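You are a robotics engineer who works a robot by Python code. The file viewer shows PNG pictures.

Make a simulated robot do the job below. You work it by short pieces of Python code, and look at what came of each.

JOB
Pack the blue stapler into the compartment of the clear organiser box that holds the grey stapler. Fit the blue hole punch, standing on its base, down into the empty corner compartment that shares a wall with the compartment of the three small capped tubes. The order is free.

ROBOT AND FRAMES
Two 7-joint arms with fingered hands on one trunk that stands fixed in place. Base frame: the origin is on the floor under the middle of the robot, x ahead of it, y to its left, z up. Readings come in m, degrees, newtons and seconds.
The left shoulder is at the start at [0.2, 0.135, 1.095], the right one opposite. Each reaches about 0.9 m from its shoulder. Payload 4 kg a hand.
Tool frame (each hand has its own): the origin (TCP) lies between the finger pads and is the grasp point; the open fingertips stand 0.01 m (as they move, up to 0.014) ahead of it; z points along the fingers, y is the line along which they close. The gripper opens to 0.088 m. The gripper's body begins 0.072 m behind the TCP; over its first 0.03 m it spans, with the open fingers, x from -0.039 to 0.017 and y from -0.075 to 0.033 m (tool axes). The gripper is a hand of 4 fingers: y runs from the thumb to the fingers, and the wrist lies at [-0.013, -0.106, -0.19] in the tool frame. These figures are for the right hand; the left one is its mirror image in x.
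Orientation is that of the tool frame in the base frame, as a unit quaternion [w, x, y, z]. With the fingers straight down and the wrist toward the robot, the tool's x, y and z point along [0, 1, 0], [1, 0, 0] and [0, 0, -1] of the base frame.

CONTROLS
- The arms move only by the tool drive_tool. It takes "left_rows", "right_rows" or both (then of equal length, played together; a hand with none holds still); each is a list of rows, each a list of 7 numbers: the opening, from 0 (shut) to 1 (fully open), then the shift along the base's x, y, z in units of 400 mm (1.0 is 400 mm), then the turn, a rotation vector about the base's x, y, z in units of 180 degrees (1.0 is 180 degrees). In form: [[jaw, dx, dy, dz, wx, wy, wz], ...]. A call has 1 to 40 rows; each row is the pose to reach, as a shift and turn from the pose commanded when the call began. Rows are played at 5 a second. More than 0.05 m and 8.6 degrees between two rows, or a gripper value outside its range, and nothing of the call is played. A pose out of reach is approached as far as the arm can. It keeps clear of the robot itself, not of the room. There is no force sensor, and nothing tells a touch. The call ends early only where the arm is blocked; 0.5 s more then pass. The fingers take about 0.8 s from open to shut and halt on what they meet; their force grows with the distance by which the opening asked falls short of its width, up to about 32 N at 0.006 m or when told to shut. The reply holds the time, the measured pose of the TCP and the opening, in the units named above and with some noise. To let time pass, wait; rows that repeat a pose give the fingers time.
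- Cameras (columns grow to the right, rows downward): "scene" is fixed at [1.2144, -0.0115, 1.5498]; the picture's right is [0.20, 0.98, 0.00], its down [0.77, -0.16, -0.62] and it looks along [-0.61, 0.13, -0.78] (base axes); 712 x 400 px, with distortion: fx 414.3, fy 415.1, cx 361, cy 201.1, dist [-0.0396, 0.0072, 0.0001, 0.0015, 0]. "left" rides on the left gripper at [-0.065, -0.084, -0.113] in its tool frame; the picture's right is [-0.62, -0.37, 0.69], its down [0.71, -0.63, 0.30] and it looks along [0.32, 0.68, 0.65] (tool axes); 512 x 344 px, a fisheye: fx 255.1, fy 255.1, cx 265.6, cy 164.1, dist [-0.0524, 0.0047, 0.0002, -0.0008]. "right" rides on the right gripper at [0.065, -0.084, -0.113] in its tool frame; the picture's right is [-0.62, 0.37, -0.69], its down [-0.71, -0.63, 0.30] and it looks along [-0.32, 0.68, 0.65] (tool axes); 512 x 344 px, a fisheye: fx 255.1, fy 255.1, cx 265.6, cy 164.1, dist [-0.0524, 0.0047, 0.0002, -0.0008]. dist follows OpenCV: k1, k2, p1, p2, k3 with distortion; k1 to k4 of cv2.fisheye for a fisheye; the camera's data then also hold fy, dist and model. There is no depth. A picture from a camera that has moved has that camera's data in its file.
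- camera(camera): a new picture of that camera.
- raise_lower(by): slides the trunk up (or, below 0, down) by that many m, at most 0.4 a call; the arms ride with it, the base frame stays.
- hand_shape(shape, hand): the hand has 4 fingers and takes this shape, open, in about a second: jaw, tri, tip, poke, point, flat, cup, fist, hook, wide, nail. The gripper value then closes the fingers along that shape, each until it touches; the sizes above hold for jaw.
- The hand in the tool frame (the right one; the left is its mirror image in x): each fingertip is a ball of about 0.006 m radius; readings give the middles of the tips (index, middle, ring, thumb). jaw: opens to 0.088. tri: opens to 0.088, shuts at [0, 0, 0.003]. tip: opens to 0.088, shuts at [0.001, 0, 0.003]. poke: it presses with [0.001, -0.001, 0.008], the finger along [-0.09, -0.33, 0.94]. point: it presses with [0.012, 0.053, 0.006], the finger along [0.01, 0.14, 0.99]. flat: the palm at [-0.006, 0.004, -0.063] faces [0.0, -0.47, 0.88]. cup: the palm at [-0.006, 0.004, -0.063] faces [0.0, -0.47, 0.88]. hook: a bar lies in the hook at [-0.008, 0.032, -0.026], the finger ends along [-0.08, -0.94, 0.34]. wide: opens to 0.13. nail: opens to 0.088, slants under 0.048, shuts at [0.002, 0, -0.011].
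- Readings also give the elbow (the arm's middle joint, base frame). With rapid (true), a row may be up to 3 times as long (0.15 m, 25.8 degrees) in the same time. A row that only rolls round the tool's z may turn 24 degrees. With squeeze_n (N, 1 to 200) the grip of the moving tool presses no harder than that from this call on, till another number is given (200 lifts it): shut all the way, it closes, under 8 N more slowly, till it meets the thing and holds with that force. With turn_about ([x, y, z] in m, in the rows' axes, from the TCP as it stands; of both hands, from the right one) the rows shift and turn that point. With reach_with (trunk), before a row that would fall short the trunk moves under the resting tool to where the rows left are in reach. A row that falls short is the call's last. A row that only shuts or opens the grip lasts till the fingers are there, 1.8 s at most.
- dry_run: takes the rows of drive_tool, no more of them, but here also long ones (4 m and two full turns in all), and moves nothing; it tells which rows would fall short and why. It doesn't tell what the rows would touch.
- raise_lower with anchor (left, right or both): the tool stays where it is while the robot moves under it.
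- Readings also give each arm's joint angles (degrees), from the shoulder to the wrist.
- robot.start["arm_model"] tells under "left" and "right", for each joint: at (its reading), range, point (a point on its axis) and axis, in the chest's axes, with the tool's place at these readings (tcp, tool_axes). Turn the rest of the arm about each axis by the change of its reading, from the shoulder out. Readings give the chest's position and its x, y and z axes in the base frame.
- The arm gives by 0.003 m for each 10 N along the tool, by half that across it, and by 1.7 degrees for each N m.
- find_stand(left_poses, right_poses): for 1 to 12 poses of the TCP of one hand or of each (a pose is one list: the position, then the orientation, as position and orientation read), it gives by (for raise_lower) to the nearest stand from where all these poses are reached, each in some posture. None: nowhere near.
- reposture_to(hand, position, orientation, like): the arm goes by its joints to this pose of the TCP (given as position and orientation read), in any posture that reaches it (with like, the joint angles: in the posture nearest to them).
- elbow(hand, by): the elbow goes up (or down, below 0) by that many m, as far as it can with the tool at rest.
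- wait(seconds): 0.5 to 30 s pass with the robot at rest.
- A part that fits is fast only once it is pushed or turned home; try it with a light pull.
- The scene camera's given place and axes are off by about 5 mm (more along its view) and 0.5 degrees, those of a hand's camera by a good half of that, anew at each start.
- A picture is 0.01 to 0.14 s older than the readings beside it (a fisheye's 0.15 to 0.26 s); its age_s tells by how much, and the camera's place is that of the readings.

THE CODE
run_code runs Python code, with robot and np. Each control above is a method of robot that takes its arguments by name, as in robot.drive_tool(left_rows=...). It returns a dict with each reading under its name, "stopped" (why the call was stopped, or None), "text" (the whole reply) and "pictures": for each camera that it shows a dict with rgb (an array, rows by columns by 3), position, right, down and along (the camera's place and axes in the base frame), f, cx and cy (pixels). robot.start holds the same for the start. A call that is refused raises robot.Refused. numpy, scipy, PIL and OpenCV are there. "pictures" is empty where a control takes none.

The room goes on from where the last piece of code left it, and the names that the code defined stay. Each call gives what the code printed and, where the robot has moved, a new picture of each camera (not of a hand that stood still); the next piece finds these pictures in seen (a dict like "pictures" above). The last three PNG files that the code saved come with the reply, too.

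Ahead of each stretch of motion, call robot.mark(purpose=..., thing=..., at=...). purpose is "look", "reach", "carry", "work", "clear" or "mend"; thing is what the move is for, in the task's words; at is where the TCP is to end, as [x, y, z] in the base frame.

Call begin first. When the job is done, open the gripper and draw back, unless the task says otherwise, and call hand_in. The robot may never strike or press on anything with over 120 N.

Request:
begin()

```text
The code runs in /workdir/runs/start0.
clock: 0.0
left_position: [0.5245, 0.3863, 1.0771]
left_orientation: [0.0, 0.708, 0.707, -0.001]
left_width: 0.0875
left_shape: jaw
left_fingertips: [[-0.0046, 0.0489, 0.0024], [0.0088, 0.05, 0.0032], [0.024, 0.051, -0.0001], [0.0003, -0.0501, 0.0012]]
left_joint angles: [48.3, 6.4, -2.3, 124.7, 53.3, 35.7, -91.5]
left_elbow: [0.2526, 0.1963, 1.4503]
right_position: [0.5967, -0.1978, 1.074]
right_orientation: [-0.001, 0.707, 0.707, -0.001]
right_width: 0.0877
right_shape: jaw
right_fingertips: [[0.0046, 0.0485, 0.0021], [-0.0084, 0.0501, 0.0035], [-0.0232, 0.0495, 0.0004], [-0.0001, -0.0501, 0.0012]]
right_joint angles: [12.1, 0.4, -2.4, 132.2, 38.1, 14.2, -49.0]
right_elbow: [0.24, -0.1421, 1.4559]
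trunk travel left (down, up): [-0.55, 0.22]
chest position: [0.2004, 0.0006, 1.0932]
chest axes: [[1.0, 0.0, -0.0012], [0.0, 1.0, -0.0001], [0.0012, 0.0001, 1.0]]
at 0 s; pictures: scene, right, left
```

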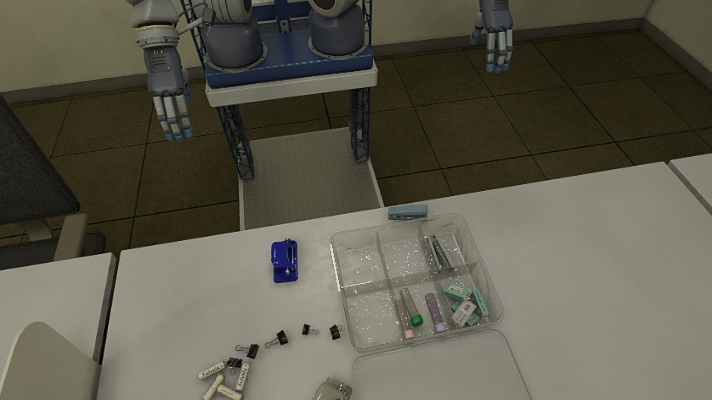

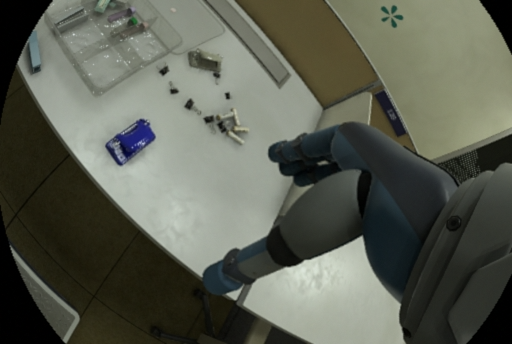

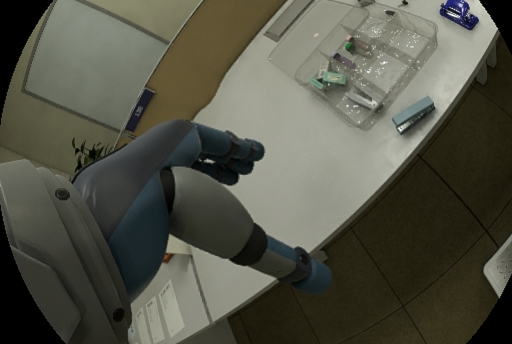

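```python
import cv2, json
from PIL import Image
S=robot.start
for k,v in S.items():
    if k!='pictures': print(k, v)
for c,p in S['pictures'].items():
    print(c,{k:v for k,v in p.items() if k!='rgb'})
def crop(p,box,s,name):
    im=Image.fromarray(p['rgb'] if isinstance(p,dict) else p).crop(box)
    im=im.resize((im.width*s,im.height*s),Image.BICUBIC); im.save(name)
P0=S['pictures']
crop(P0['scene'],(255,190,525,370),5,'a.png')
crop(P0['right'],(10,0,260,180),5,'b.png')
crop(P0['left'],(260,0,510,150),5,'c.png')
```

```text
stopped None
text clock: 0.0
left_position: [0.5245, 0.3863, 1.0771]
left_orientation: [0.0, 0.708, 0.707, -0.001]
left_width: 0.0875
left_shape: jaw
left_fingertips: [[-0.0046, 0.0489, 0.0024], [0.0088, 0.05, 0.0032], [0.024, 0.051, -0.0001], [0.0003, -0.0501, 0.0012]]
left_joint angles: [48.3, 6.4, -2.3, 124.7, 53.3, 35.7, -91.5]
left_elbow: [0.2526, 0.1963, 1.4503]
right_position: [0.5967, -0.1978, 1.074]
right_orientation: [-0.001, 0.707, 0.707, -0.001]
right_width: 0.0877
right_shape: jaw
right_fingertips: [[0.0046, 0.0485, 0.0021], [-0.0084, 0.0501, 0.0035], [-0.0232, 0.0495, 0.0004], [-0.0001, -0.0501, 0.0012]]
right_joint angles: [12.1, 0.4, -2.4, 132.2, 38.1, 14.2, -49.0]
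right_elbow: [0.24, -0.1421, 1.4559]
trunk travel left (down, up): [-0.55, 0.22]
chest position: [0.2004, 0.0006, 1.0932]
chest axes: [[1.0, 0.0, -0.0012], [0.0, 1.0, -0.0001], [0.0012, 0.0001, 1.0]]
clock 0.0
left_position [0.5245, 0.3863, 1.0771]
left_orientation [0.0, 0.708, 0.707, -0.001]
left_width 0.0875
left_shape jaw
left_fingertips [[-0.0046, 0.0489, 0.0024], [0.0088, 0.05, 0.0032], [0.024, 0.051, -0.0001], [0.0003, -0.0501, 0.0012]]
left_joint angles [48.3, 6.4, -2.3, 124.7, 53.3, 35.7, -91.5]
left_elbow [0.2526, 0.1963, 1.4503]
right_position [0.5967, -0.1978, 1.074]
right_orientation [-0.001, 0.707, 0.707, -0.001]
right_width 0.0877
right_shape jaw
right_fingertips [[0.0046, 0.0485, 0.0021], [-0.0084, 0.0501, 0.0035], [-0.0232, 0.0495, 0.0004], [-0.0001, -0.0501, 0.0012]]
right_joint angles [12.1, 0.4, -2.4, 132.2, 38.1, 14.2, -49.0]
right_elbow [0.24, -0.1421, 1.4559]
trunk travel left (down, up) [-0.55, 0.22]
chest position [0.2004, 0.0006, 1.0932]
chest axes [[1.0, 0.0, -0.0012], [0.0, 1.0, -0.0001], [0.0012, 0.0001, 1.0]]
arm_model {'left': {'at': [48.32, 6.37, -2.28, 124.73, 53.31, 35.75, -91.51], 'range': [[-124.0, 124.0], [-84.0, 118.0], [-147.0, 147.0], [2.0, 147.0], [-164.0, 164.0], [-115.0, 115.0], [-172.0, 172.0]], 'point': [[-0.0011, 0.1349, -0.1495], [-0.0013, 0.1348, 0.0005], [0.0066, 0.1438, 0.108], [0.0483, 0.1931, 0.3547], [0.1125, 0.2716, 0.3154], [0.2162, 0.3985, 0.1727], [0.2584, 0.3985, 0.1168]], 'axis': [[-0.0012, -0.0001, 1.0], [-0.7469, 0.6649, -0.0008], [-0.0726, -0.0827, -0.9939], [-0.7726, 0.6349, 0.0036], [-0.4769, -0.5842, 0.6567], [-0.7976, -0.0262, -0.6026], [-0.6028, -0.0002, 0.7979]], 'slides': [False, False, False, False, False, False, False], 'tcp': [0.3223, 0.3859, -0.017], 'tool_axes': [[-0.0001, 1.0, 0.0002], [1.0, 0.0001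, 0.0012], [0.0012, 0.0002, -1.0]]}, 'right': {'at': [12.15, 0.38, -2.44, 132.25, 38.13, 14.22, -49.0], 'range': [[-124.0, 124.0], [-84.0, 118.0], [-147.0, 147.0], [2.0, 147.0], [-164.0, 164.0], [-115.0, 115.0], [-172.0, 172.0]], 'point': [[-0.0011, -0.1351, -0.1495], [-0.0013, -0.1352, 0.0005], [-0.0007, -0.1353, 0.1086], [0.0365, -0.145, 0.3607], [0.1336, -0.1703, 0.3188], [0.2885, -0.2106, 0.1717], [0.3307, -0.2106, 0.1159]], 'axis': [[0.0012, 0.0001, -1.0], [0.2104, 0.9776, 0.0004], [0.0053, -0.0015, 1.0], [0.2519, 0.9678, 0.0001], [0.7128, -0.1854, -0.6764], [0.6023, 0.656, 0.4549], [0.6027, 0.0, -0.798]], 'slides': [False, False, False, False, False, False, False], 'tcp': [0.3946, -0.198, -0.0179], 'tool_axes': [[0.0, 1.0, 0.0], [1.0, 0.0, 0.0011], [0.0011, 0.0, -1.0]]}}
scene {'position': array([ 1.2144, -0.0115,  1.5498]), 'right': array([0.2036, 0.9791, 0.    ]), 'down': array([ 0.7676, -0.1596, -0.6207]), 'along': array([-0.6077,  0.1264, -0.7841]), 'f': 414.3, 'cx': 361.0, 'cy': 201.1, 'fy': 415.1, 'dist': array([-0.0396,  0.0072,  0.0001,  0.0015,  0.    ]), 'model': 'radial', 'age_s': 0.028}
right {'position': array([ 0.514 , -0.1327,  1.1887]), 'right': array([ 0.3685, -0.6201,  0.6926]), 'down': array([-0.6306, -0.7142, -0.304 ]), 'along': array([ 0.6831, -0.3248, -0.6541]), 'f': 255.1, 'cx': 265.6, 'cy': 164.1, 'fy': 255.1, 'dist': array([-0.0524,  0.0047,  0.0002, -0.0008]), 'model': 'fisheye', 'age_s': 0.215}
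left {'position': array([0.4399, 0.3214, 1.1888]), 'right': array([-0.3695, -0.6214, -0.691 ]), 'down': array([-0.6307,  0.7138, -0.3046]), 'along': array([ 0.6825,  0.3232, -0.6556]), 'f': 255.1, 'cx': 265.6, 'cy': 164.1, 'fy': 255.1, 'dist': array([-0.0524,  0.0047,  0.0002, -0.0008]), 'model': 'fisheye', 'age_s': 0.203}
at 0 s; pictures: a.png, b.png, c.png
```

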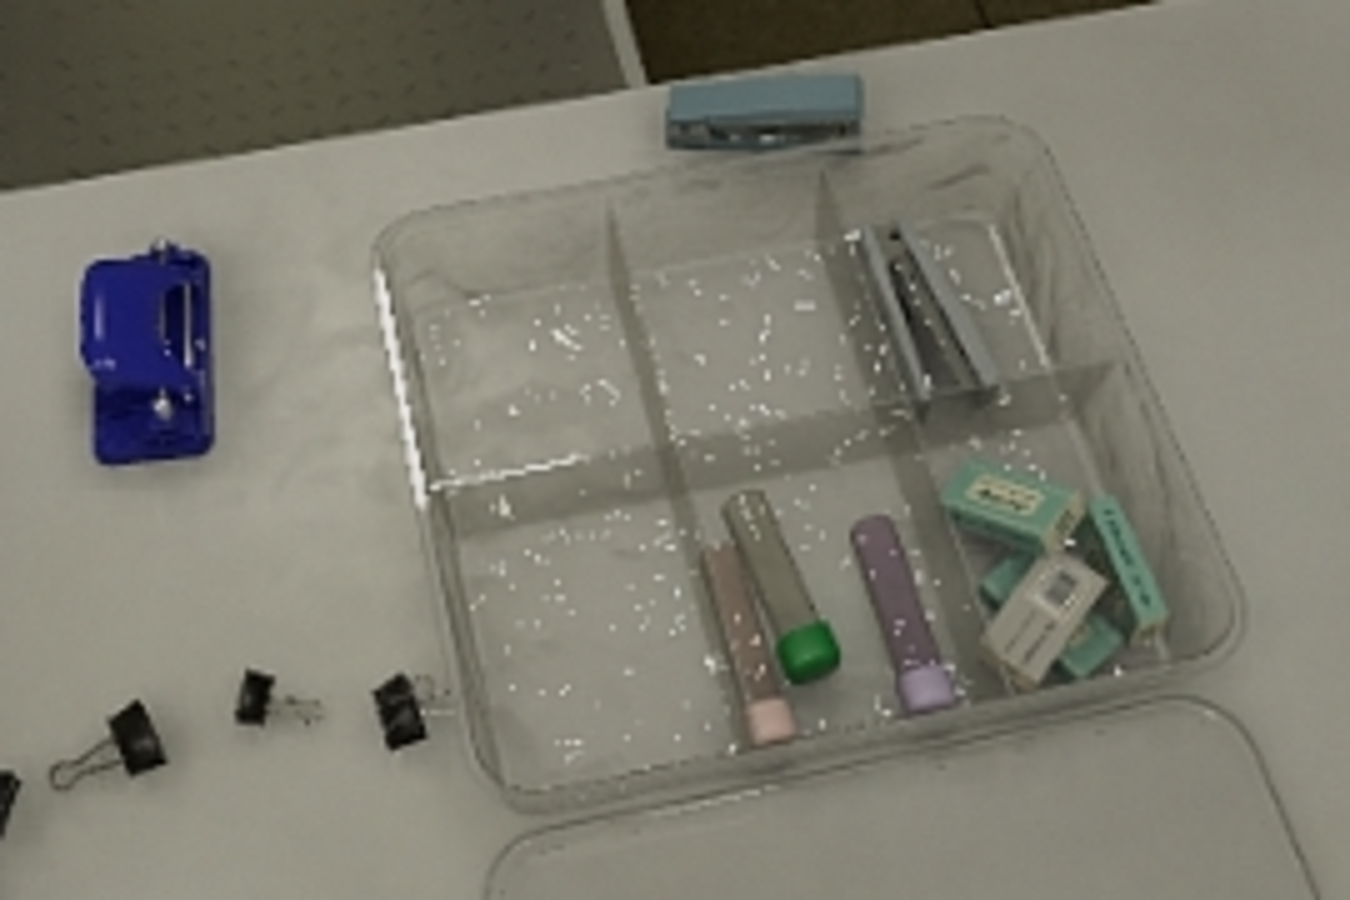

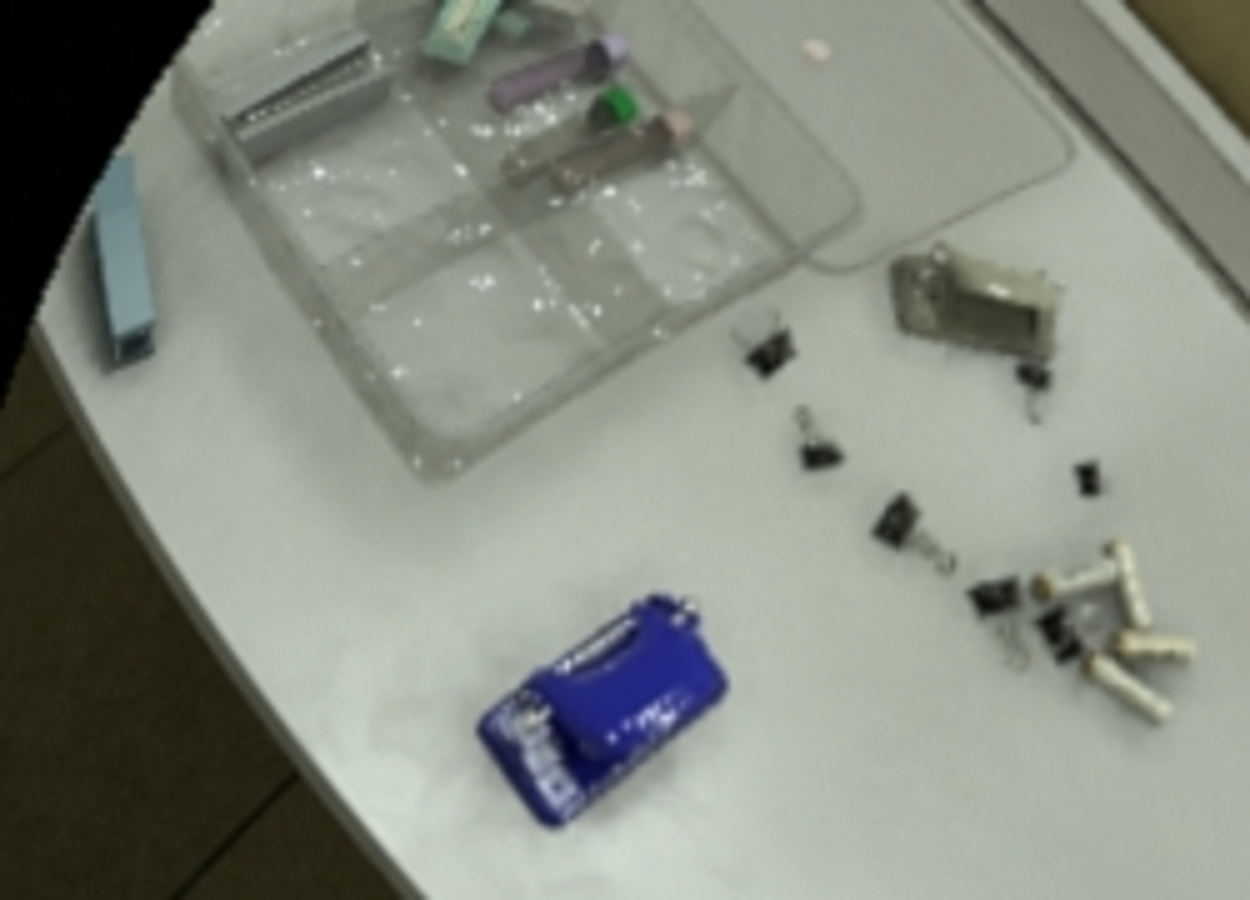

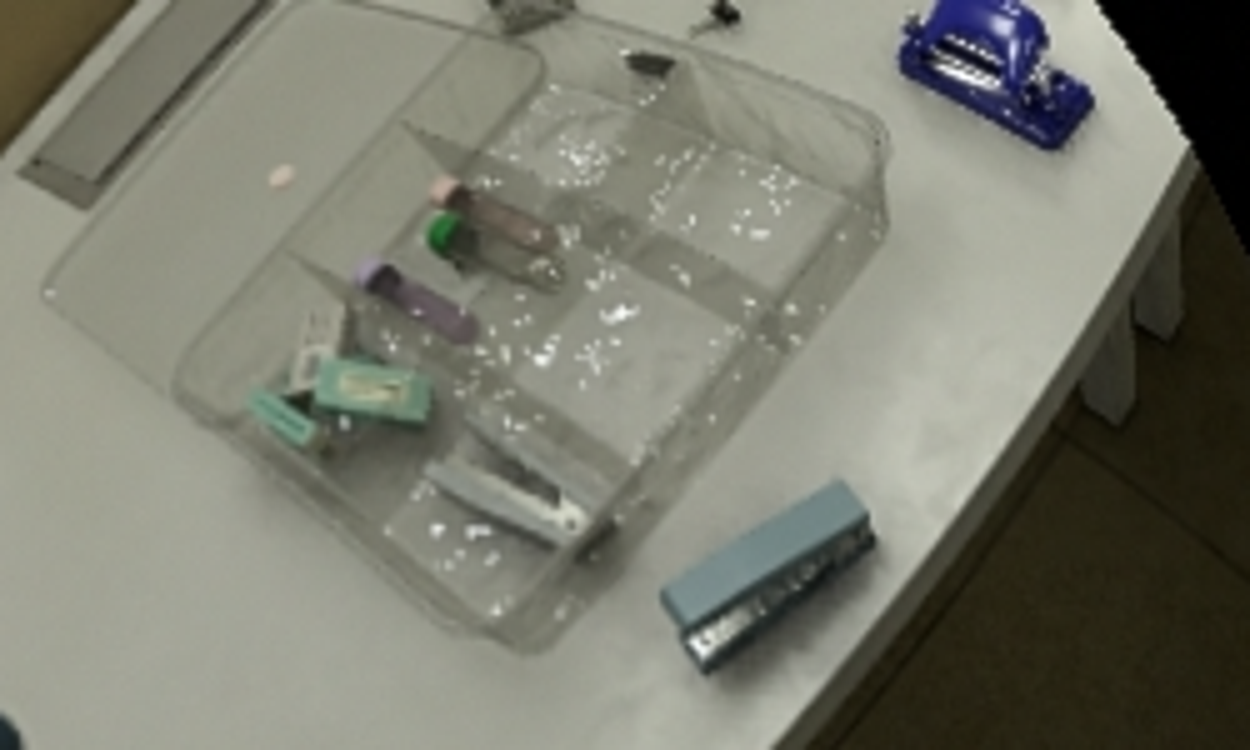

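```python
def avg(cam,n=8):
    ps=[robot.camera(camera=cam)['pictures'][cam] for i in range(n)]
    p=dict(ps[-1]); p['rgb']=np.clip(np.mean([q['rgb'].astype(float) for q in ps],0),0,255).astype(np.uint8)
    for k in ['position','right','down','along']:
        p[k]=np.mean([q[k] for q in ps],0)
    return p
def Kof(p): return np.array([[p['f'],0,p['cx']],[0,p['fy'],p['cy']],[0,0,1.]])
def Rof(p):
    M=np.array([p['right'],p['down'],p['along']]); u,s,vt=np.linalg.svd(M); return u@vt
def ray(p,uv):
    uv=np.array(uv,float).reshape(-1,1,2)
    if p['model']=='fisheye': n=cv2.fisheye.undistortPoints(uv,Kof(p),np.array(p['dist'],float))
    else: n=cv2.undistortPoints(uv,Kof(p),np.array(p['dist'],float))
    n=n.reshape(-1,2); d=np.c_[n,np.ones(len(n))]@Rof(p); d/=np.linalg.norm(d,axis=1,keepdims=True)
    return d[0] if len(d)==1 else d
def proj(p,X):
    X=np.array(X,float).reshape(-1,3); c=(X-p['position'])@Rof(p).T
    if p['model']=='fisheye':
        r=np.hypot(c[:,0],c[:,1]); th=np.arctan2(r,c[:,2]); k=p['dist']
        td=th*(1+k[0]*th**2+k[1]*th**4+k[2]*th**6+k[3]*th**8)
        uv=np.c_[p['f']*td*c[:,0]/r+p['cx'],p['fy']*td*c[:,1]/r+p['cy']]
    else:
        uv=cv2.projectPoints(c,np.zeros(3),np.zeros(3),Kof(p),np.array(p['dist'],float))[0].reshape(-1,2)
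    return uv[0] if len(uv)==1 else uv
def onz(p,uv,z):
    d=ray(p,uv); return p['position']+d*((z-p['position'][2])/d[...,2])[...,None]
def tri(obs):
    A=np.zeros((3,3)); b=np.zeros(3)
    for p,uv in obs:
        d=ray(p,uv); M=np.eye(3)-np.outer(d,d); A+=M; b+=M@p['position']
    X=np.linalg.solve(A,b)
    return X,[np.round(proj(p,X)-uv,1) for p,uv in obs]
def un(box,s,x,y): return np.array([box[0]+(x+.5)/s-.5, box[1]+(y+.5)/s-.5])
np.set_printoptions(precision=4,suppress=True,linewidth=160)
A={c:avg(c,10) for c in ['scene','right','left']}
a=lambda x,y:(A['scene'],un((255,190),5,x,y))
b=lambda x,y:(A['right'],un((10,0),5,x,y))
c=lambda x,y:(A['left'],un((260,0),5,x,y))
print('green cap',tri([a(808,652),b(615,106),c(443,233)]))
print('pink cap',tri([a(770,720),b(675,126),c(445,192)]))
print('purple cap',tri([a(926,688),b(610,50),c(372,272)]))
print('clip',tri([a(400,712),b(770,352),c(650,64)]))
print('clip2',tri([a(255,698),b(820,455),c(726,14)]))
print('div1 far top',tri([b(738,86),c(403,122)]))
print('pink spot',tri([b(816,50),c(281,177)]))
print('stapler top r',tri([a(670,86),b(112,335),c(868,512)]))
print('stapler top r',tri([a(668,118),b(152,320),c(840,480)]))
print('stapler top l',tri([a(862,107),b(133,155),c(660,595)]))
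print('stapler top l',tri([a(861,75),c(684,628)]))
crop(A['scene'],(255,190,525,370),5,'a.png')
crop(A['right'],(10,0,260,180),5,'b.png')
crop(A['left'],(260,0,510,150),5,'c.png')
```

```text
green cap (array([0.9261, 0.16  , 0.7726]), [array([0.8, 1. ]), array([-0.6, -0.6]), array([ 1.1, -0.7])])
pink cap (array([0.9493, 0.1365, 0.7709]), [array([-0.1,  1.6]), array([-1.2, -1. ]), array([ 0.9, -0.8])])
purple cap (array([0.9491, 0.1993, 0.772 ]), [array([0.1, 1.1]), array([-0.8, -0.7]), array([ 0.7, -0.5])])
clip (array([ 0.9115, -0.0005,  0.7583]), [array([0.4, 0.9]), array([-0.9, -0.2]), array([ 0.4, -0.8])])
clip2 (array([ 0.8941, -0.0561,  0.7577]), [array([0.1, 0.9]), array([-1. , -0.3]), array([ 0.3, -0.7])])
div1 far top (array([0.9724, 0.124 , 0.8016]), [array([ 0.6, -0.6]), array([0.7, 0.5])])
pink spot (array([1.1059, 0.1658, 0.7488]), [array([ 0., -0.]), array([0.1, 0. ])])
stapler top r (array([0.6483, 0.1723, 0.7769]), [array([-0.1,  1.1]), array([-1.1, -0.5]), array([ 0.4, -0.8])])
stapler top r (array([0.6662, 0.1674, 0.7763]), [array([0.2, 1.1]), array([-1.2, -0.4]), array([ 0.6, -1. ])])
stapler top l (array([0.6883, 0.2516, 0.788 ]), [array([-0.4,  1.9]), array([-1.8, -0.9]), array([ 0.5, -1.2])])
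stapler top l (array([0.6682, 0.2582, 0.7919]), [array([0.1, 0. ]), array([ 0.1, -0.1])])
at 0 s; pictures: a.png, b.png, c.png
```

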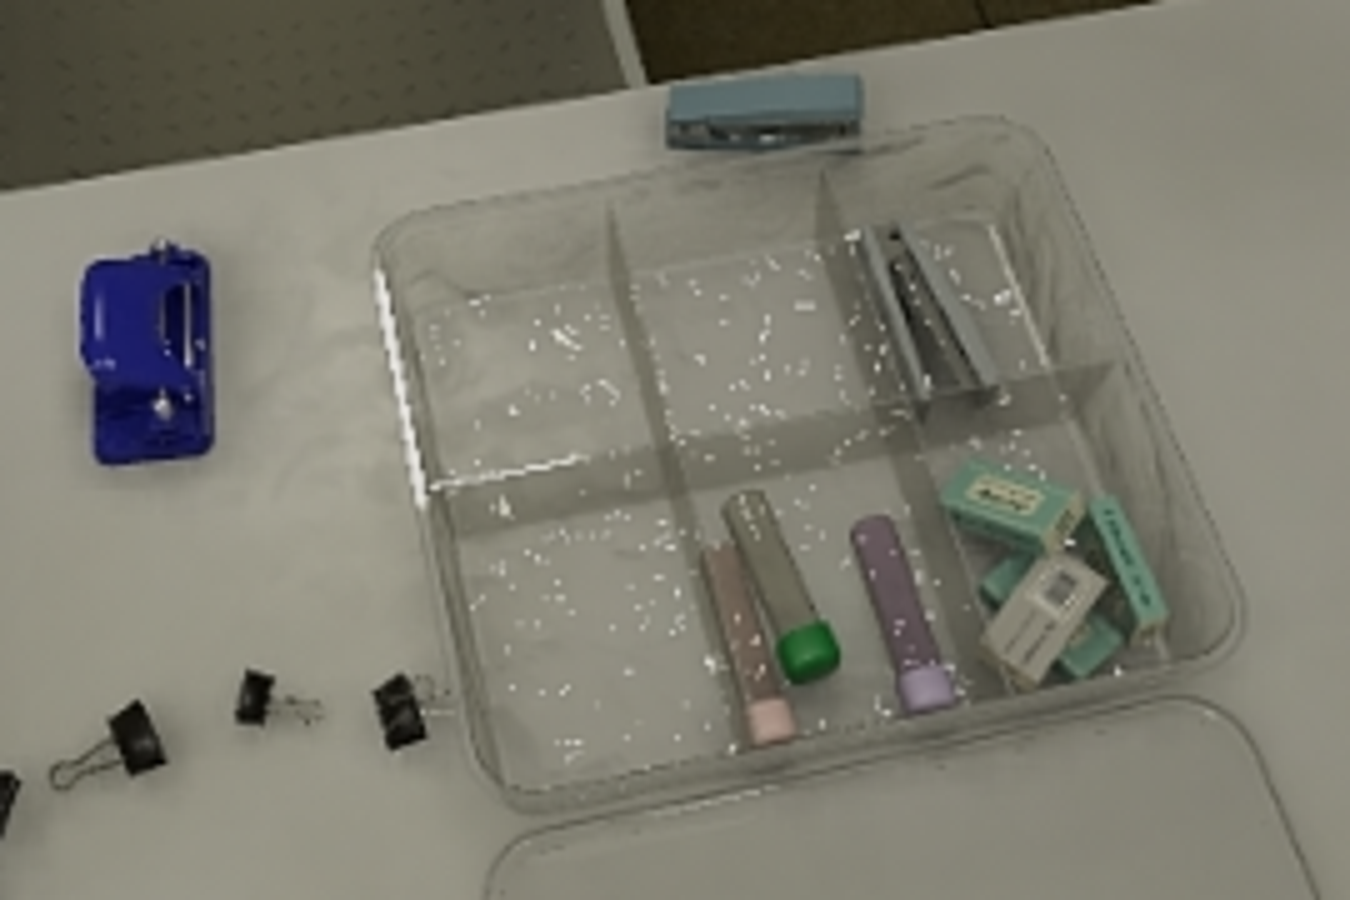

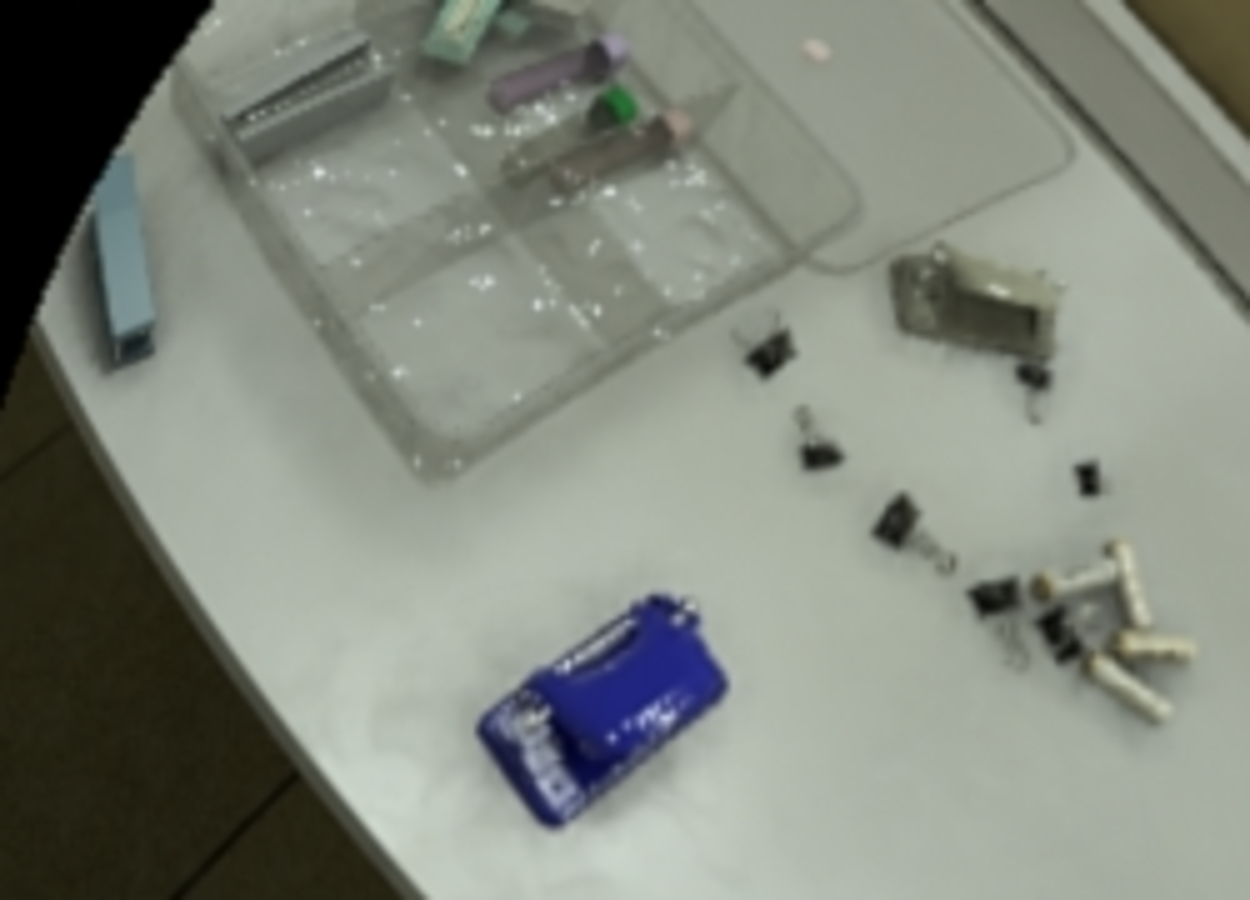

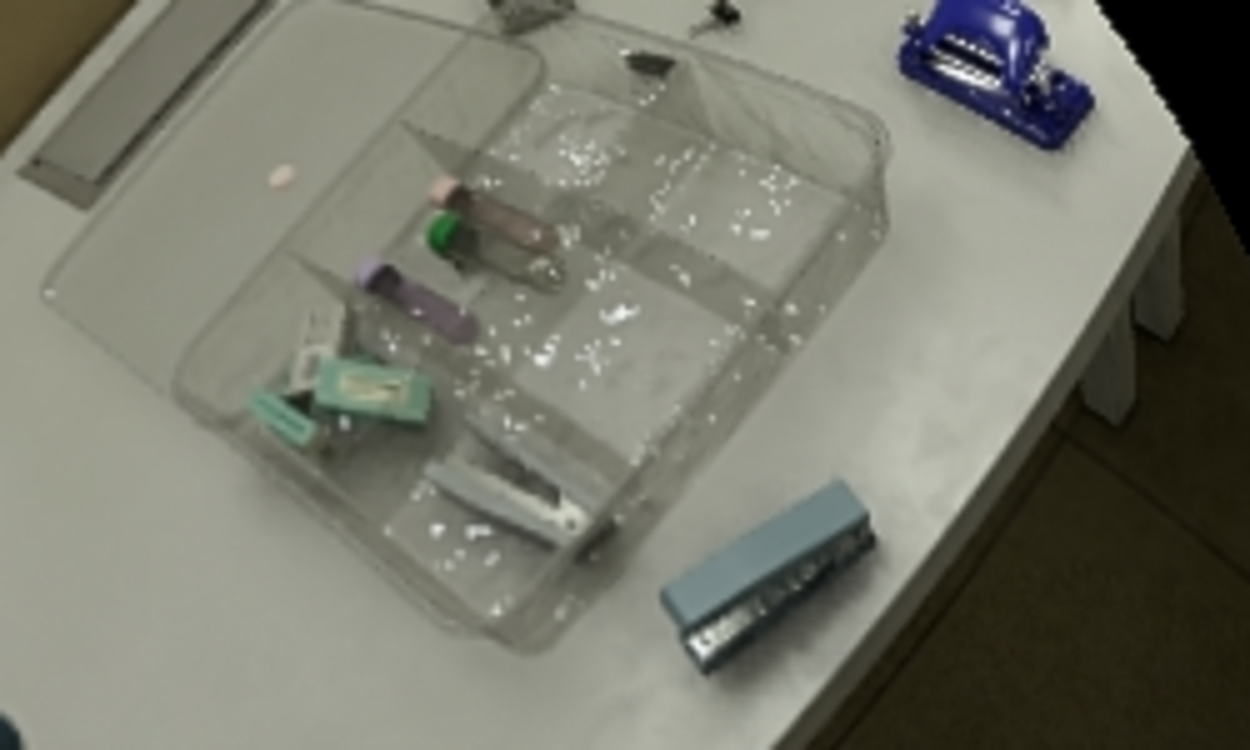

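```python
def ortho(p,z,xr,yr,res=0.0004,grid=0.02,gain=True):
    # image: up = +x, left = +y
    xs=np.arange(xr[1],xr[0],-res); ys=np.arange(yr[1],yr[0],-res)
    X,Y=np.meshgrid(xs,ys,indexing='ij')
    P=np.c_[X.ravel(),Y.ravel(),np.full(X.size,z)]
    uv=proj(p,P).reshape(X.shape+(2,)).astype(np.float32)
    im=cv2.remap(p['rgb'],uv[...,0],uv[...,1],cv2.INTER_CUBIC)
    if gain:
        lo,hi=np.percentile(im,1),np.percentile(im,98); im=np.clip((im.astype(float)-lo)/(hi-lo)*255,0,255).astype(np.uint8)
    im=np.ascontiguousarray(im)
    if grid:
        for x in np.arange(np.ceil(xr[0]/grid)*grid,xr[1],grid):
            r=int(round((xr[1]-x)/res)); cv2.putText(im,'%.2f'%x,(2,r+4),0,0.45,(255,0,0),1)
            for y in np.arange(np.ceil(yr[0]/grid)*grid,yr[1],grid):
                cc=int(round((yr[1]-y)/res)); cv2.circle(im,(cc,r),1,(255,0,0),-1)
        for y in np.arange(np.ceil(yr[0]/grid)*grid,yr[1],grid):
            cc=int(round((yr[1]-y)/res)); cv2.putText(im,'%.2f'%y,(cc-16,12),0,0.42,(255,0,0),1)
    return im
def sv(im,n): Image.fromarray(im).save(n)
for n,cn in zip('abc',['scene','right','left']):
    sv(ortho(A[cn],0.805,(0.62,1.02),(-0.14,0.38)),n+'.png')
```

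```text
at 0 s; pictures: a.png, b.png, c.png
```

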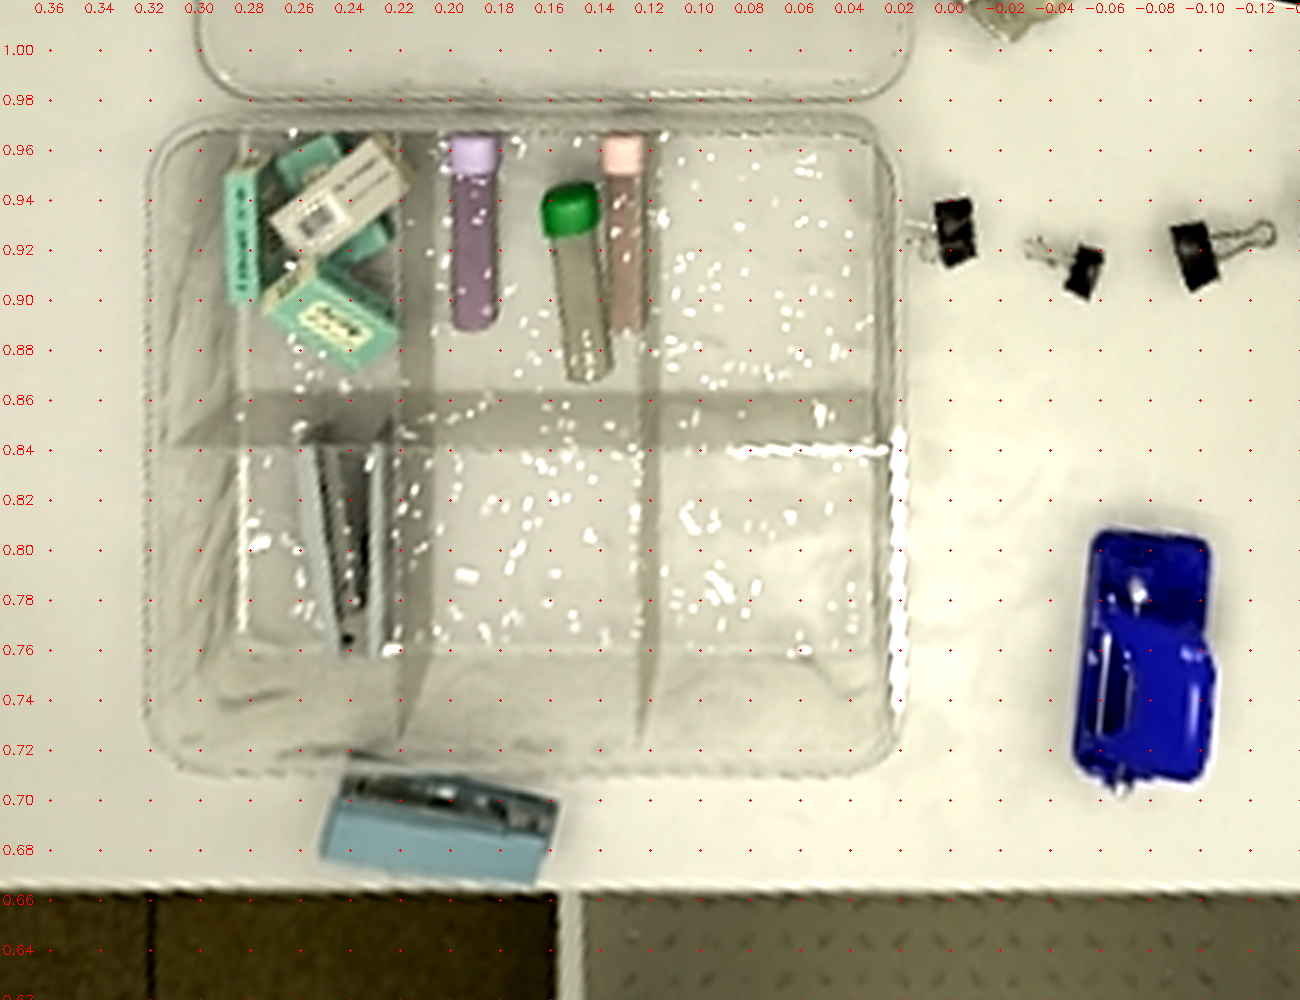

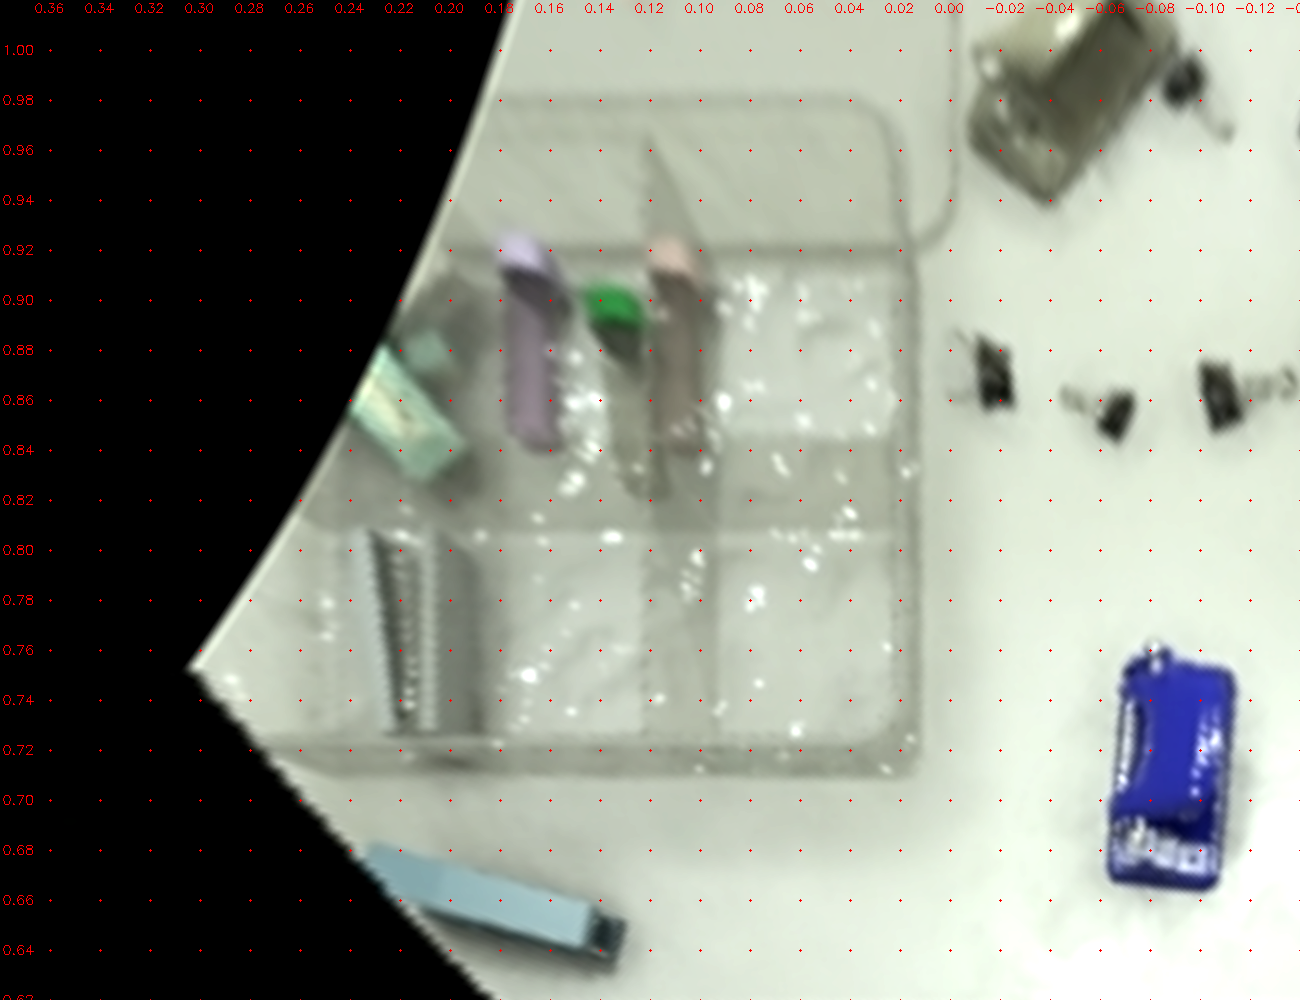

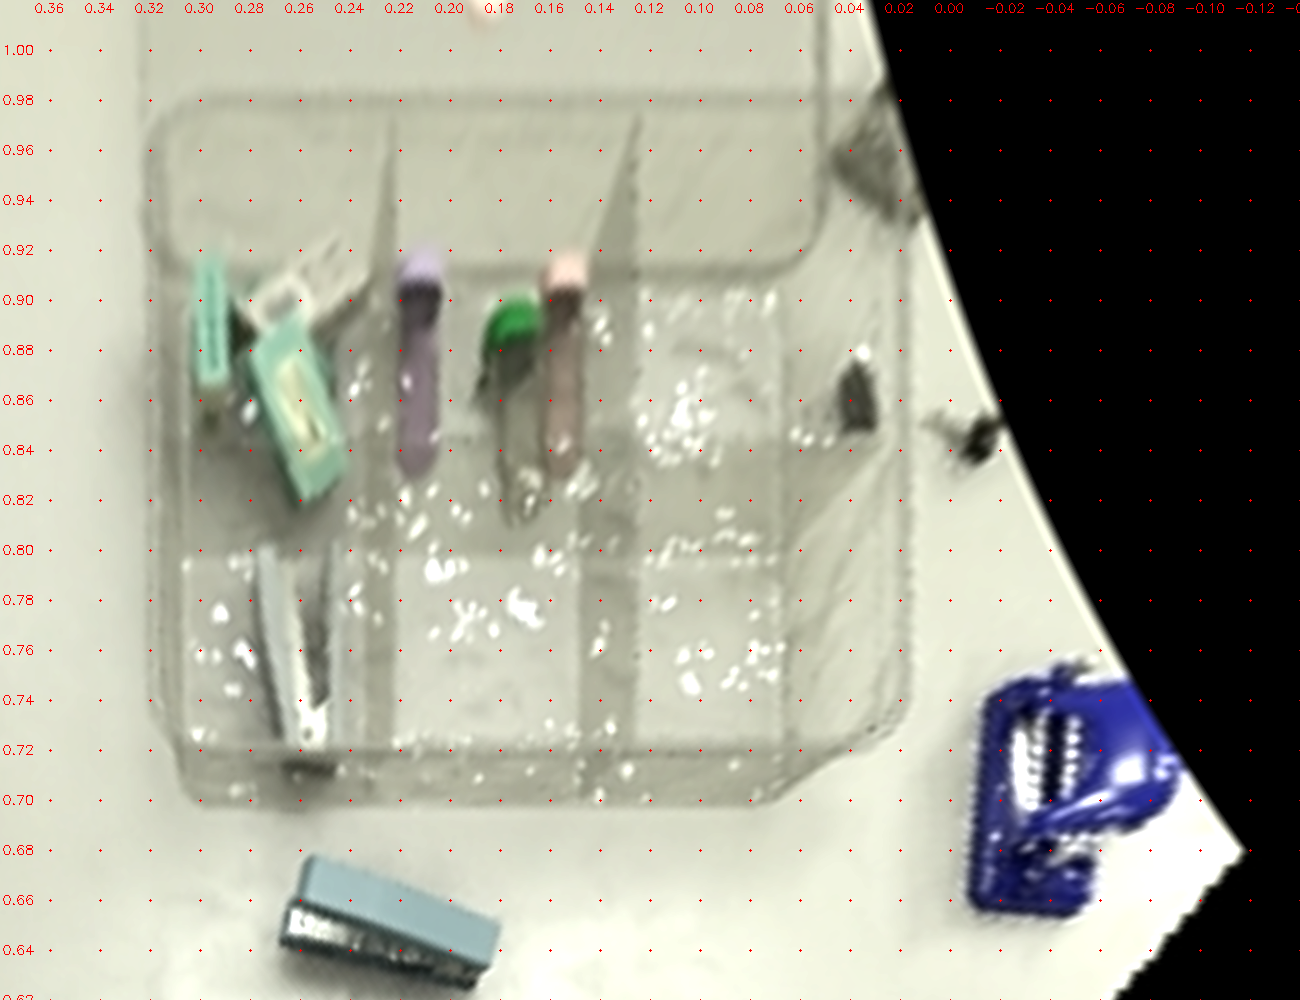

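```python
for n,cn in zip('abc',['scene','right','left']):
    sv(ortho(A[cn],0.752,(0.60,1.00),(-0.14,0.38)),n+'.png')
```

```text
at 0 s; pictures: a.png, b.png, c.png
```

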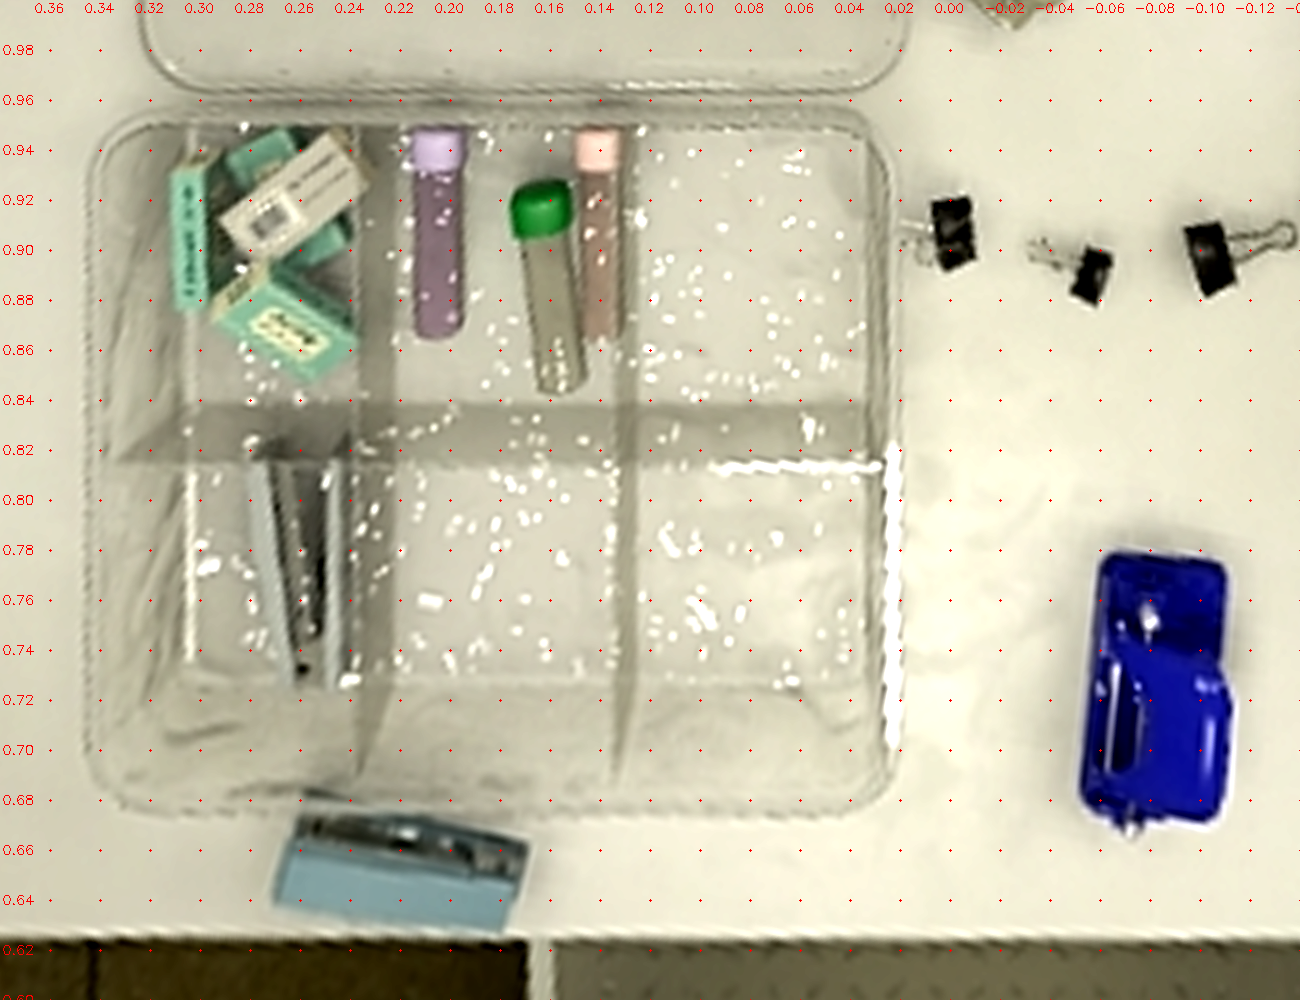

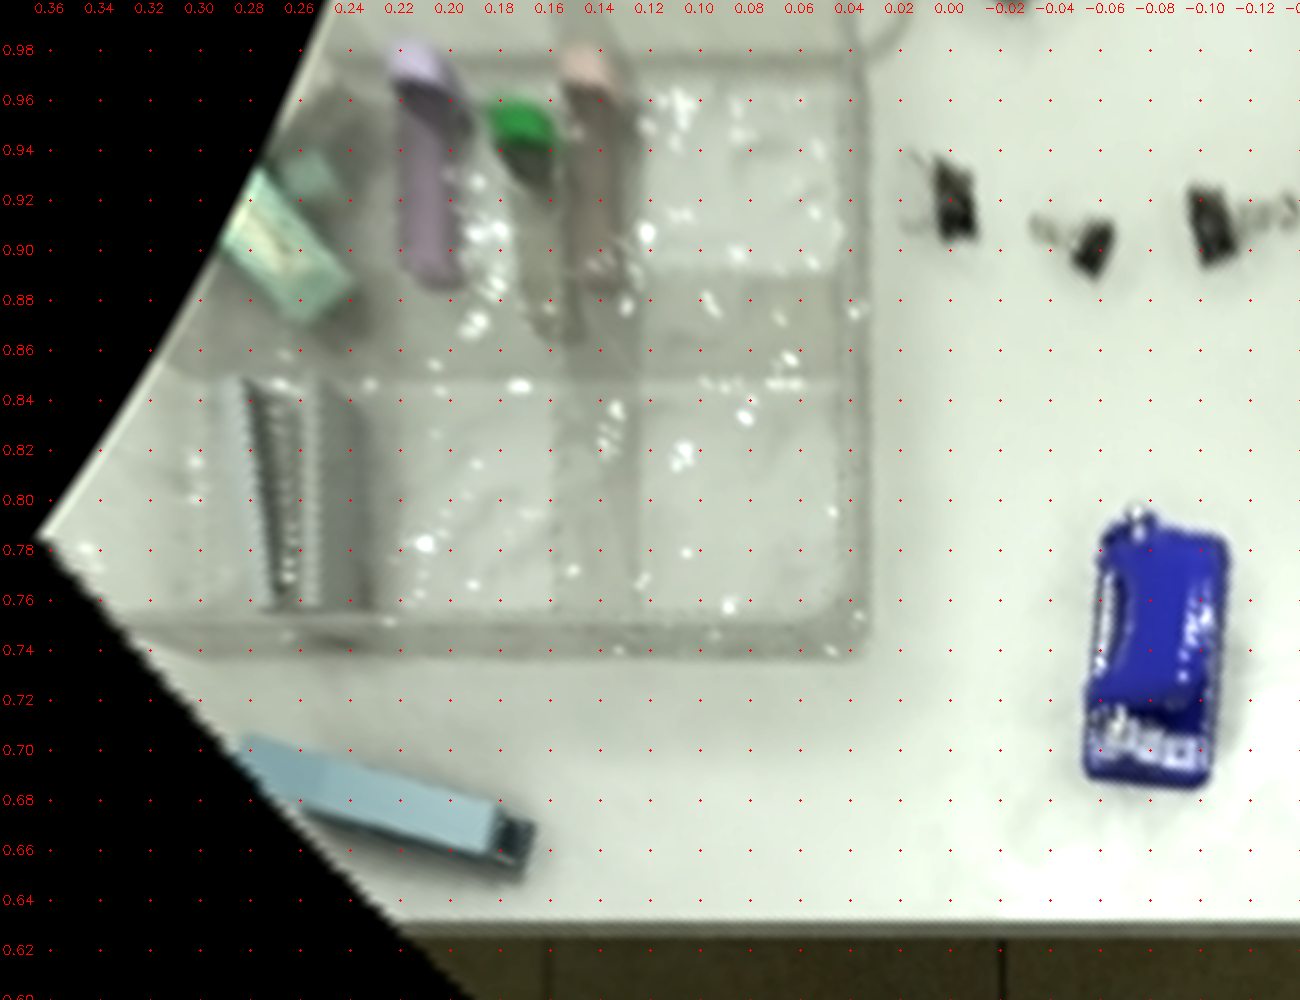

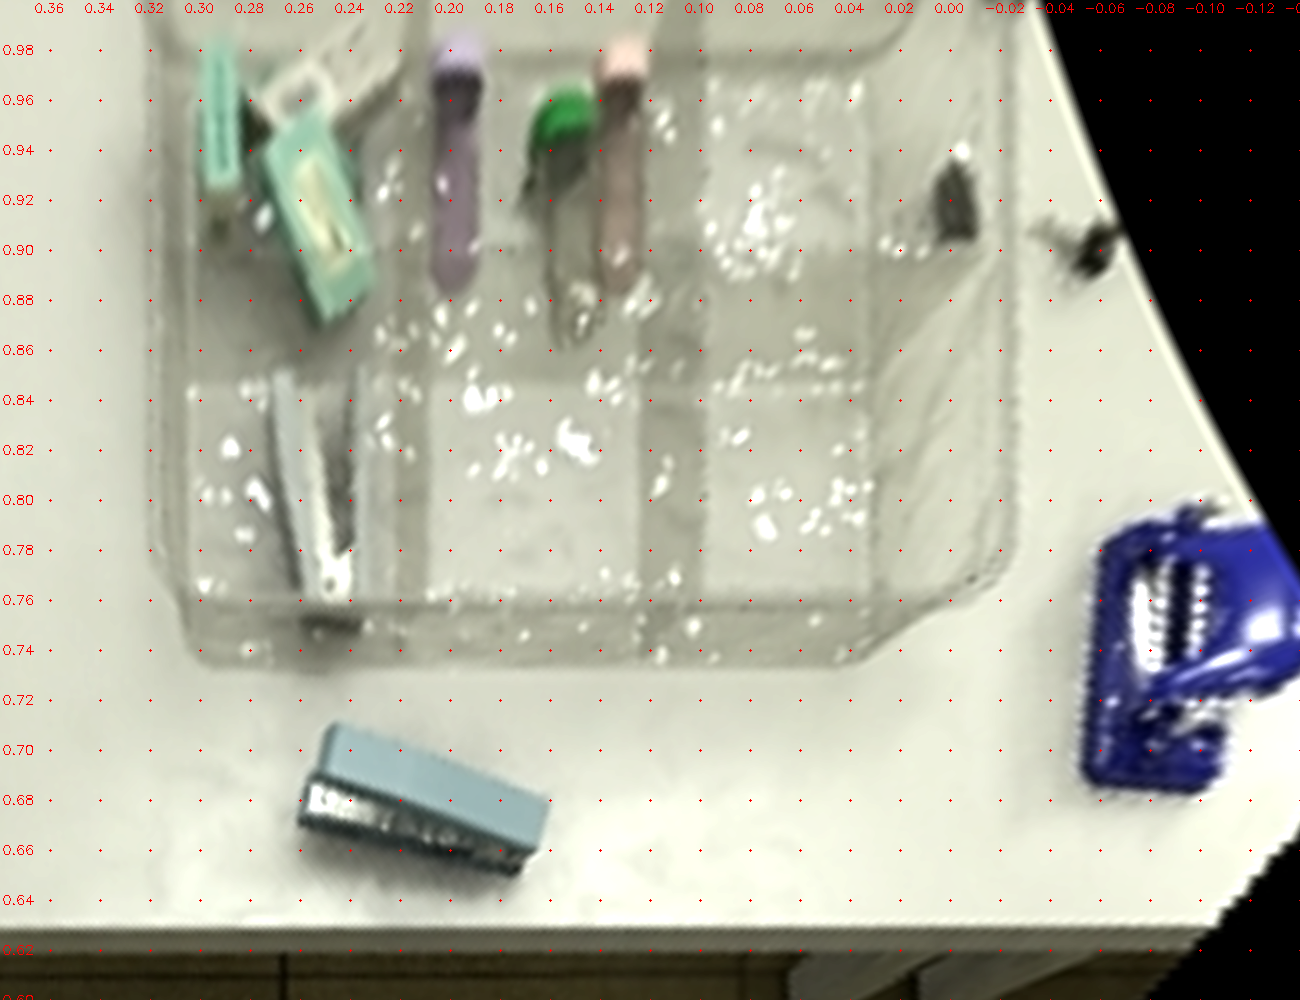

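```python
def zoom(p,box,s,gam=1.0):
    im=Image.fromarray(p['rgb']).crop(box); im=im.resize((im.width*s,im.height*s),Image.LANCZOS)
    return (255*(np.array(im)/255.)**gam).astype(np.uint8)
i1=zoom(A['scene'],(260,232,310,288),12,0.6)
i2=zoom(A['right'],(102,113,160,169),12,0.6)
i3=zoom(A['left'],(432,0,488,56),12,0.6)
sv(np.hstack([i1,i2,i3]),'a.png')
sv(np.hstack([zoom(A['scene'],(125,0,225,150),6,0.7),zoom(A['scene'],(450,0,550,150),6,0.7)]),'b.png')
sv(zoom(A['right'],(180,90,512,344),4,0.6),'c.png')
```

```text
at 0 s; pictures: a.png, b.png, c.png
```

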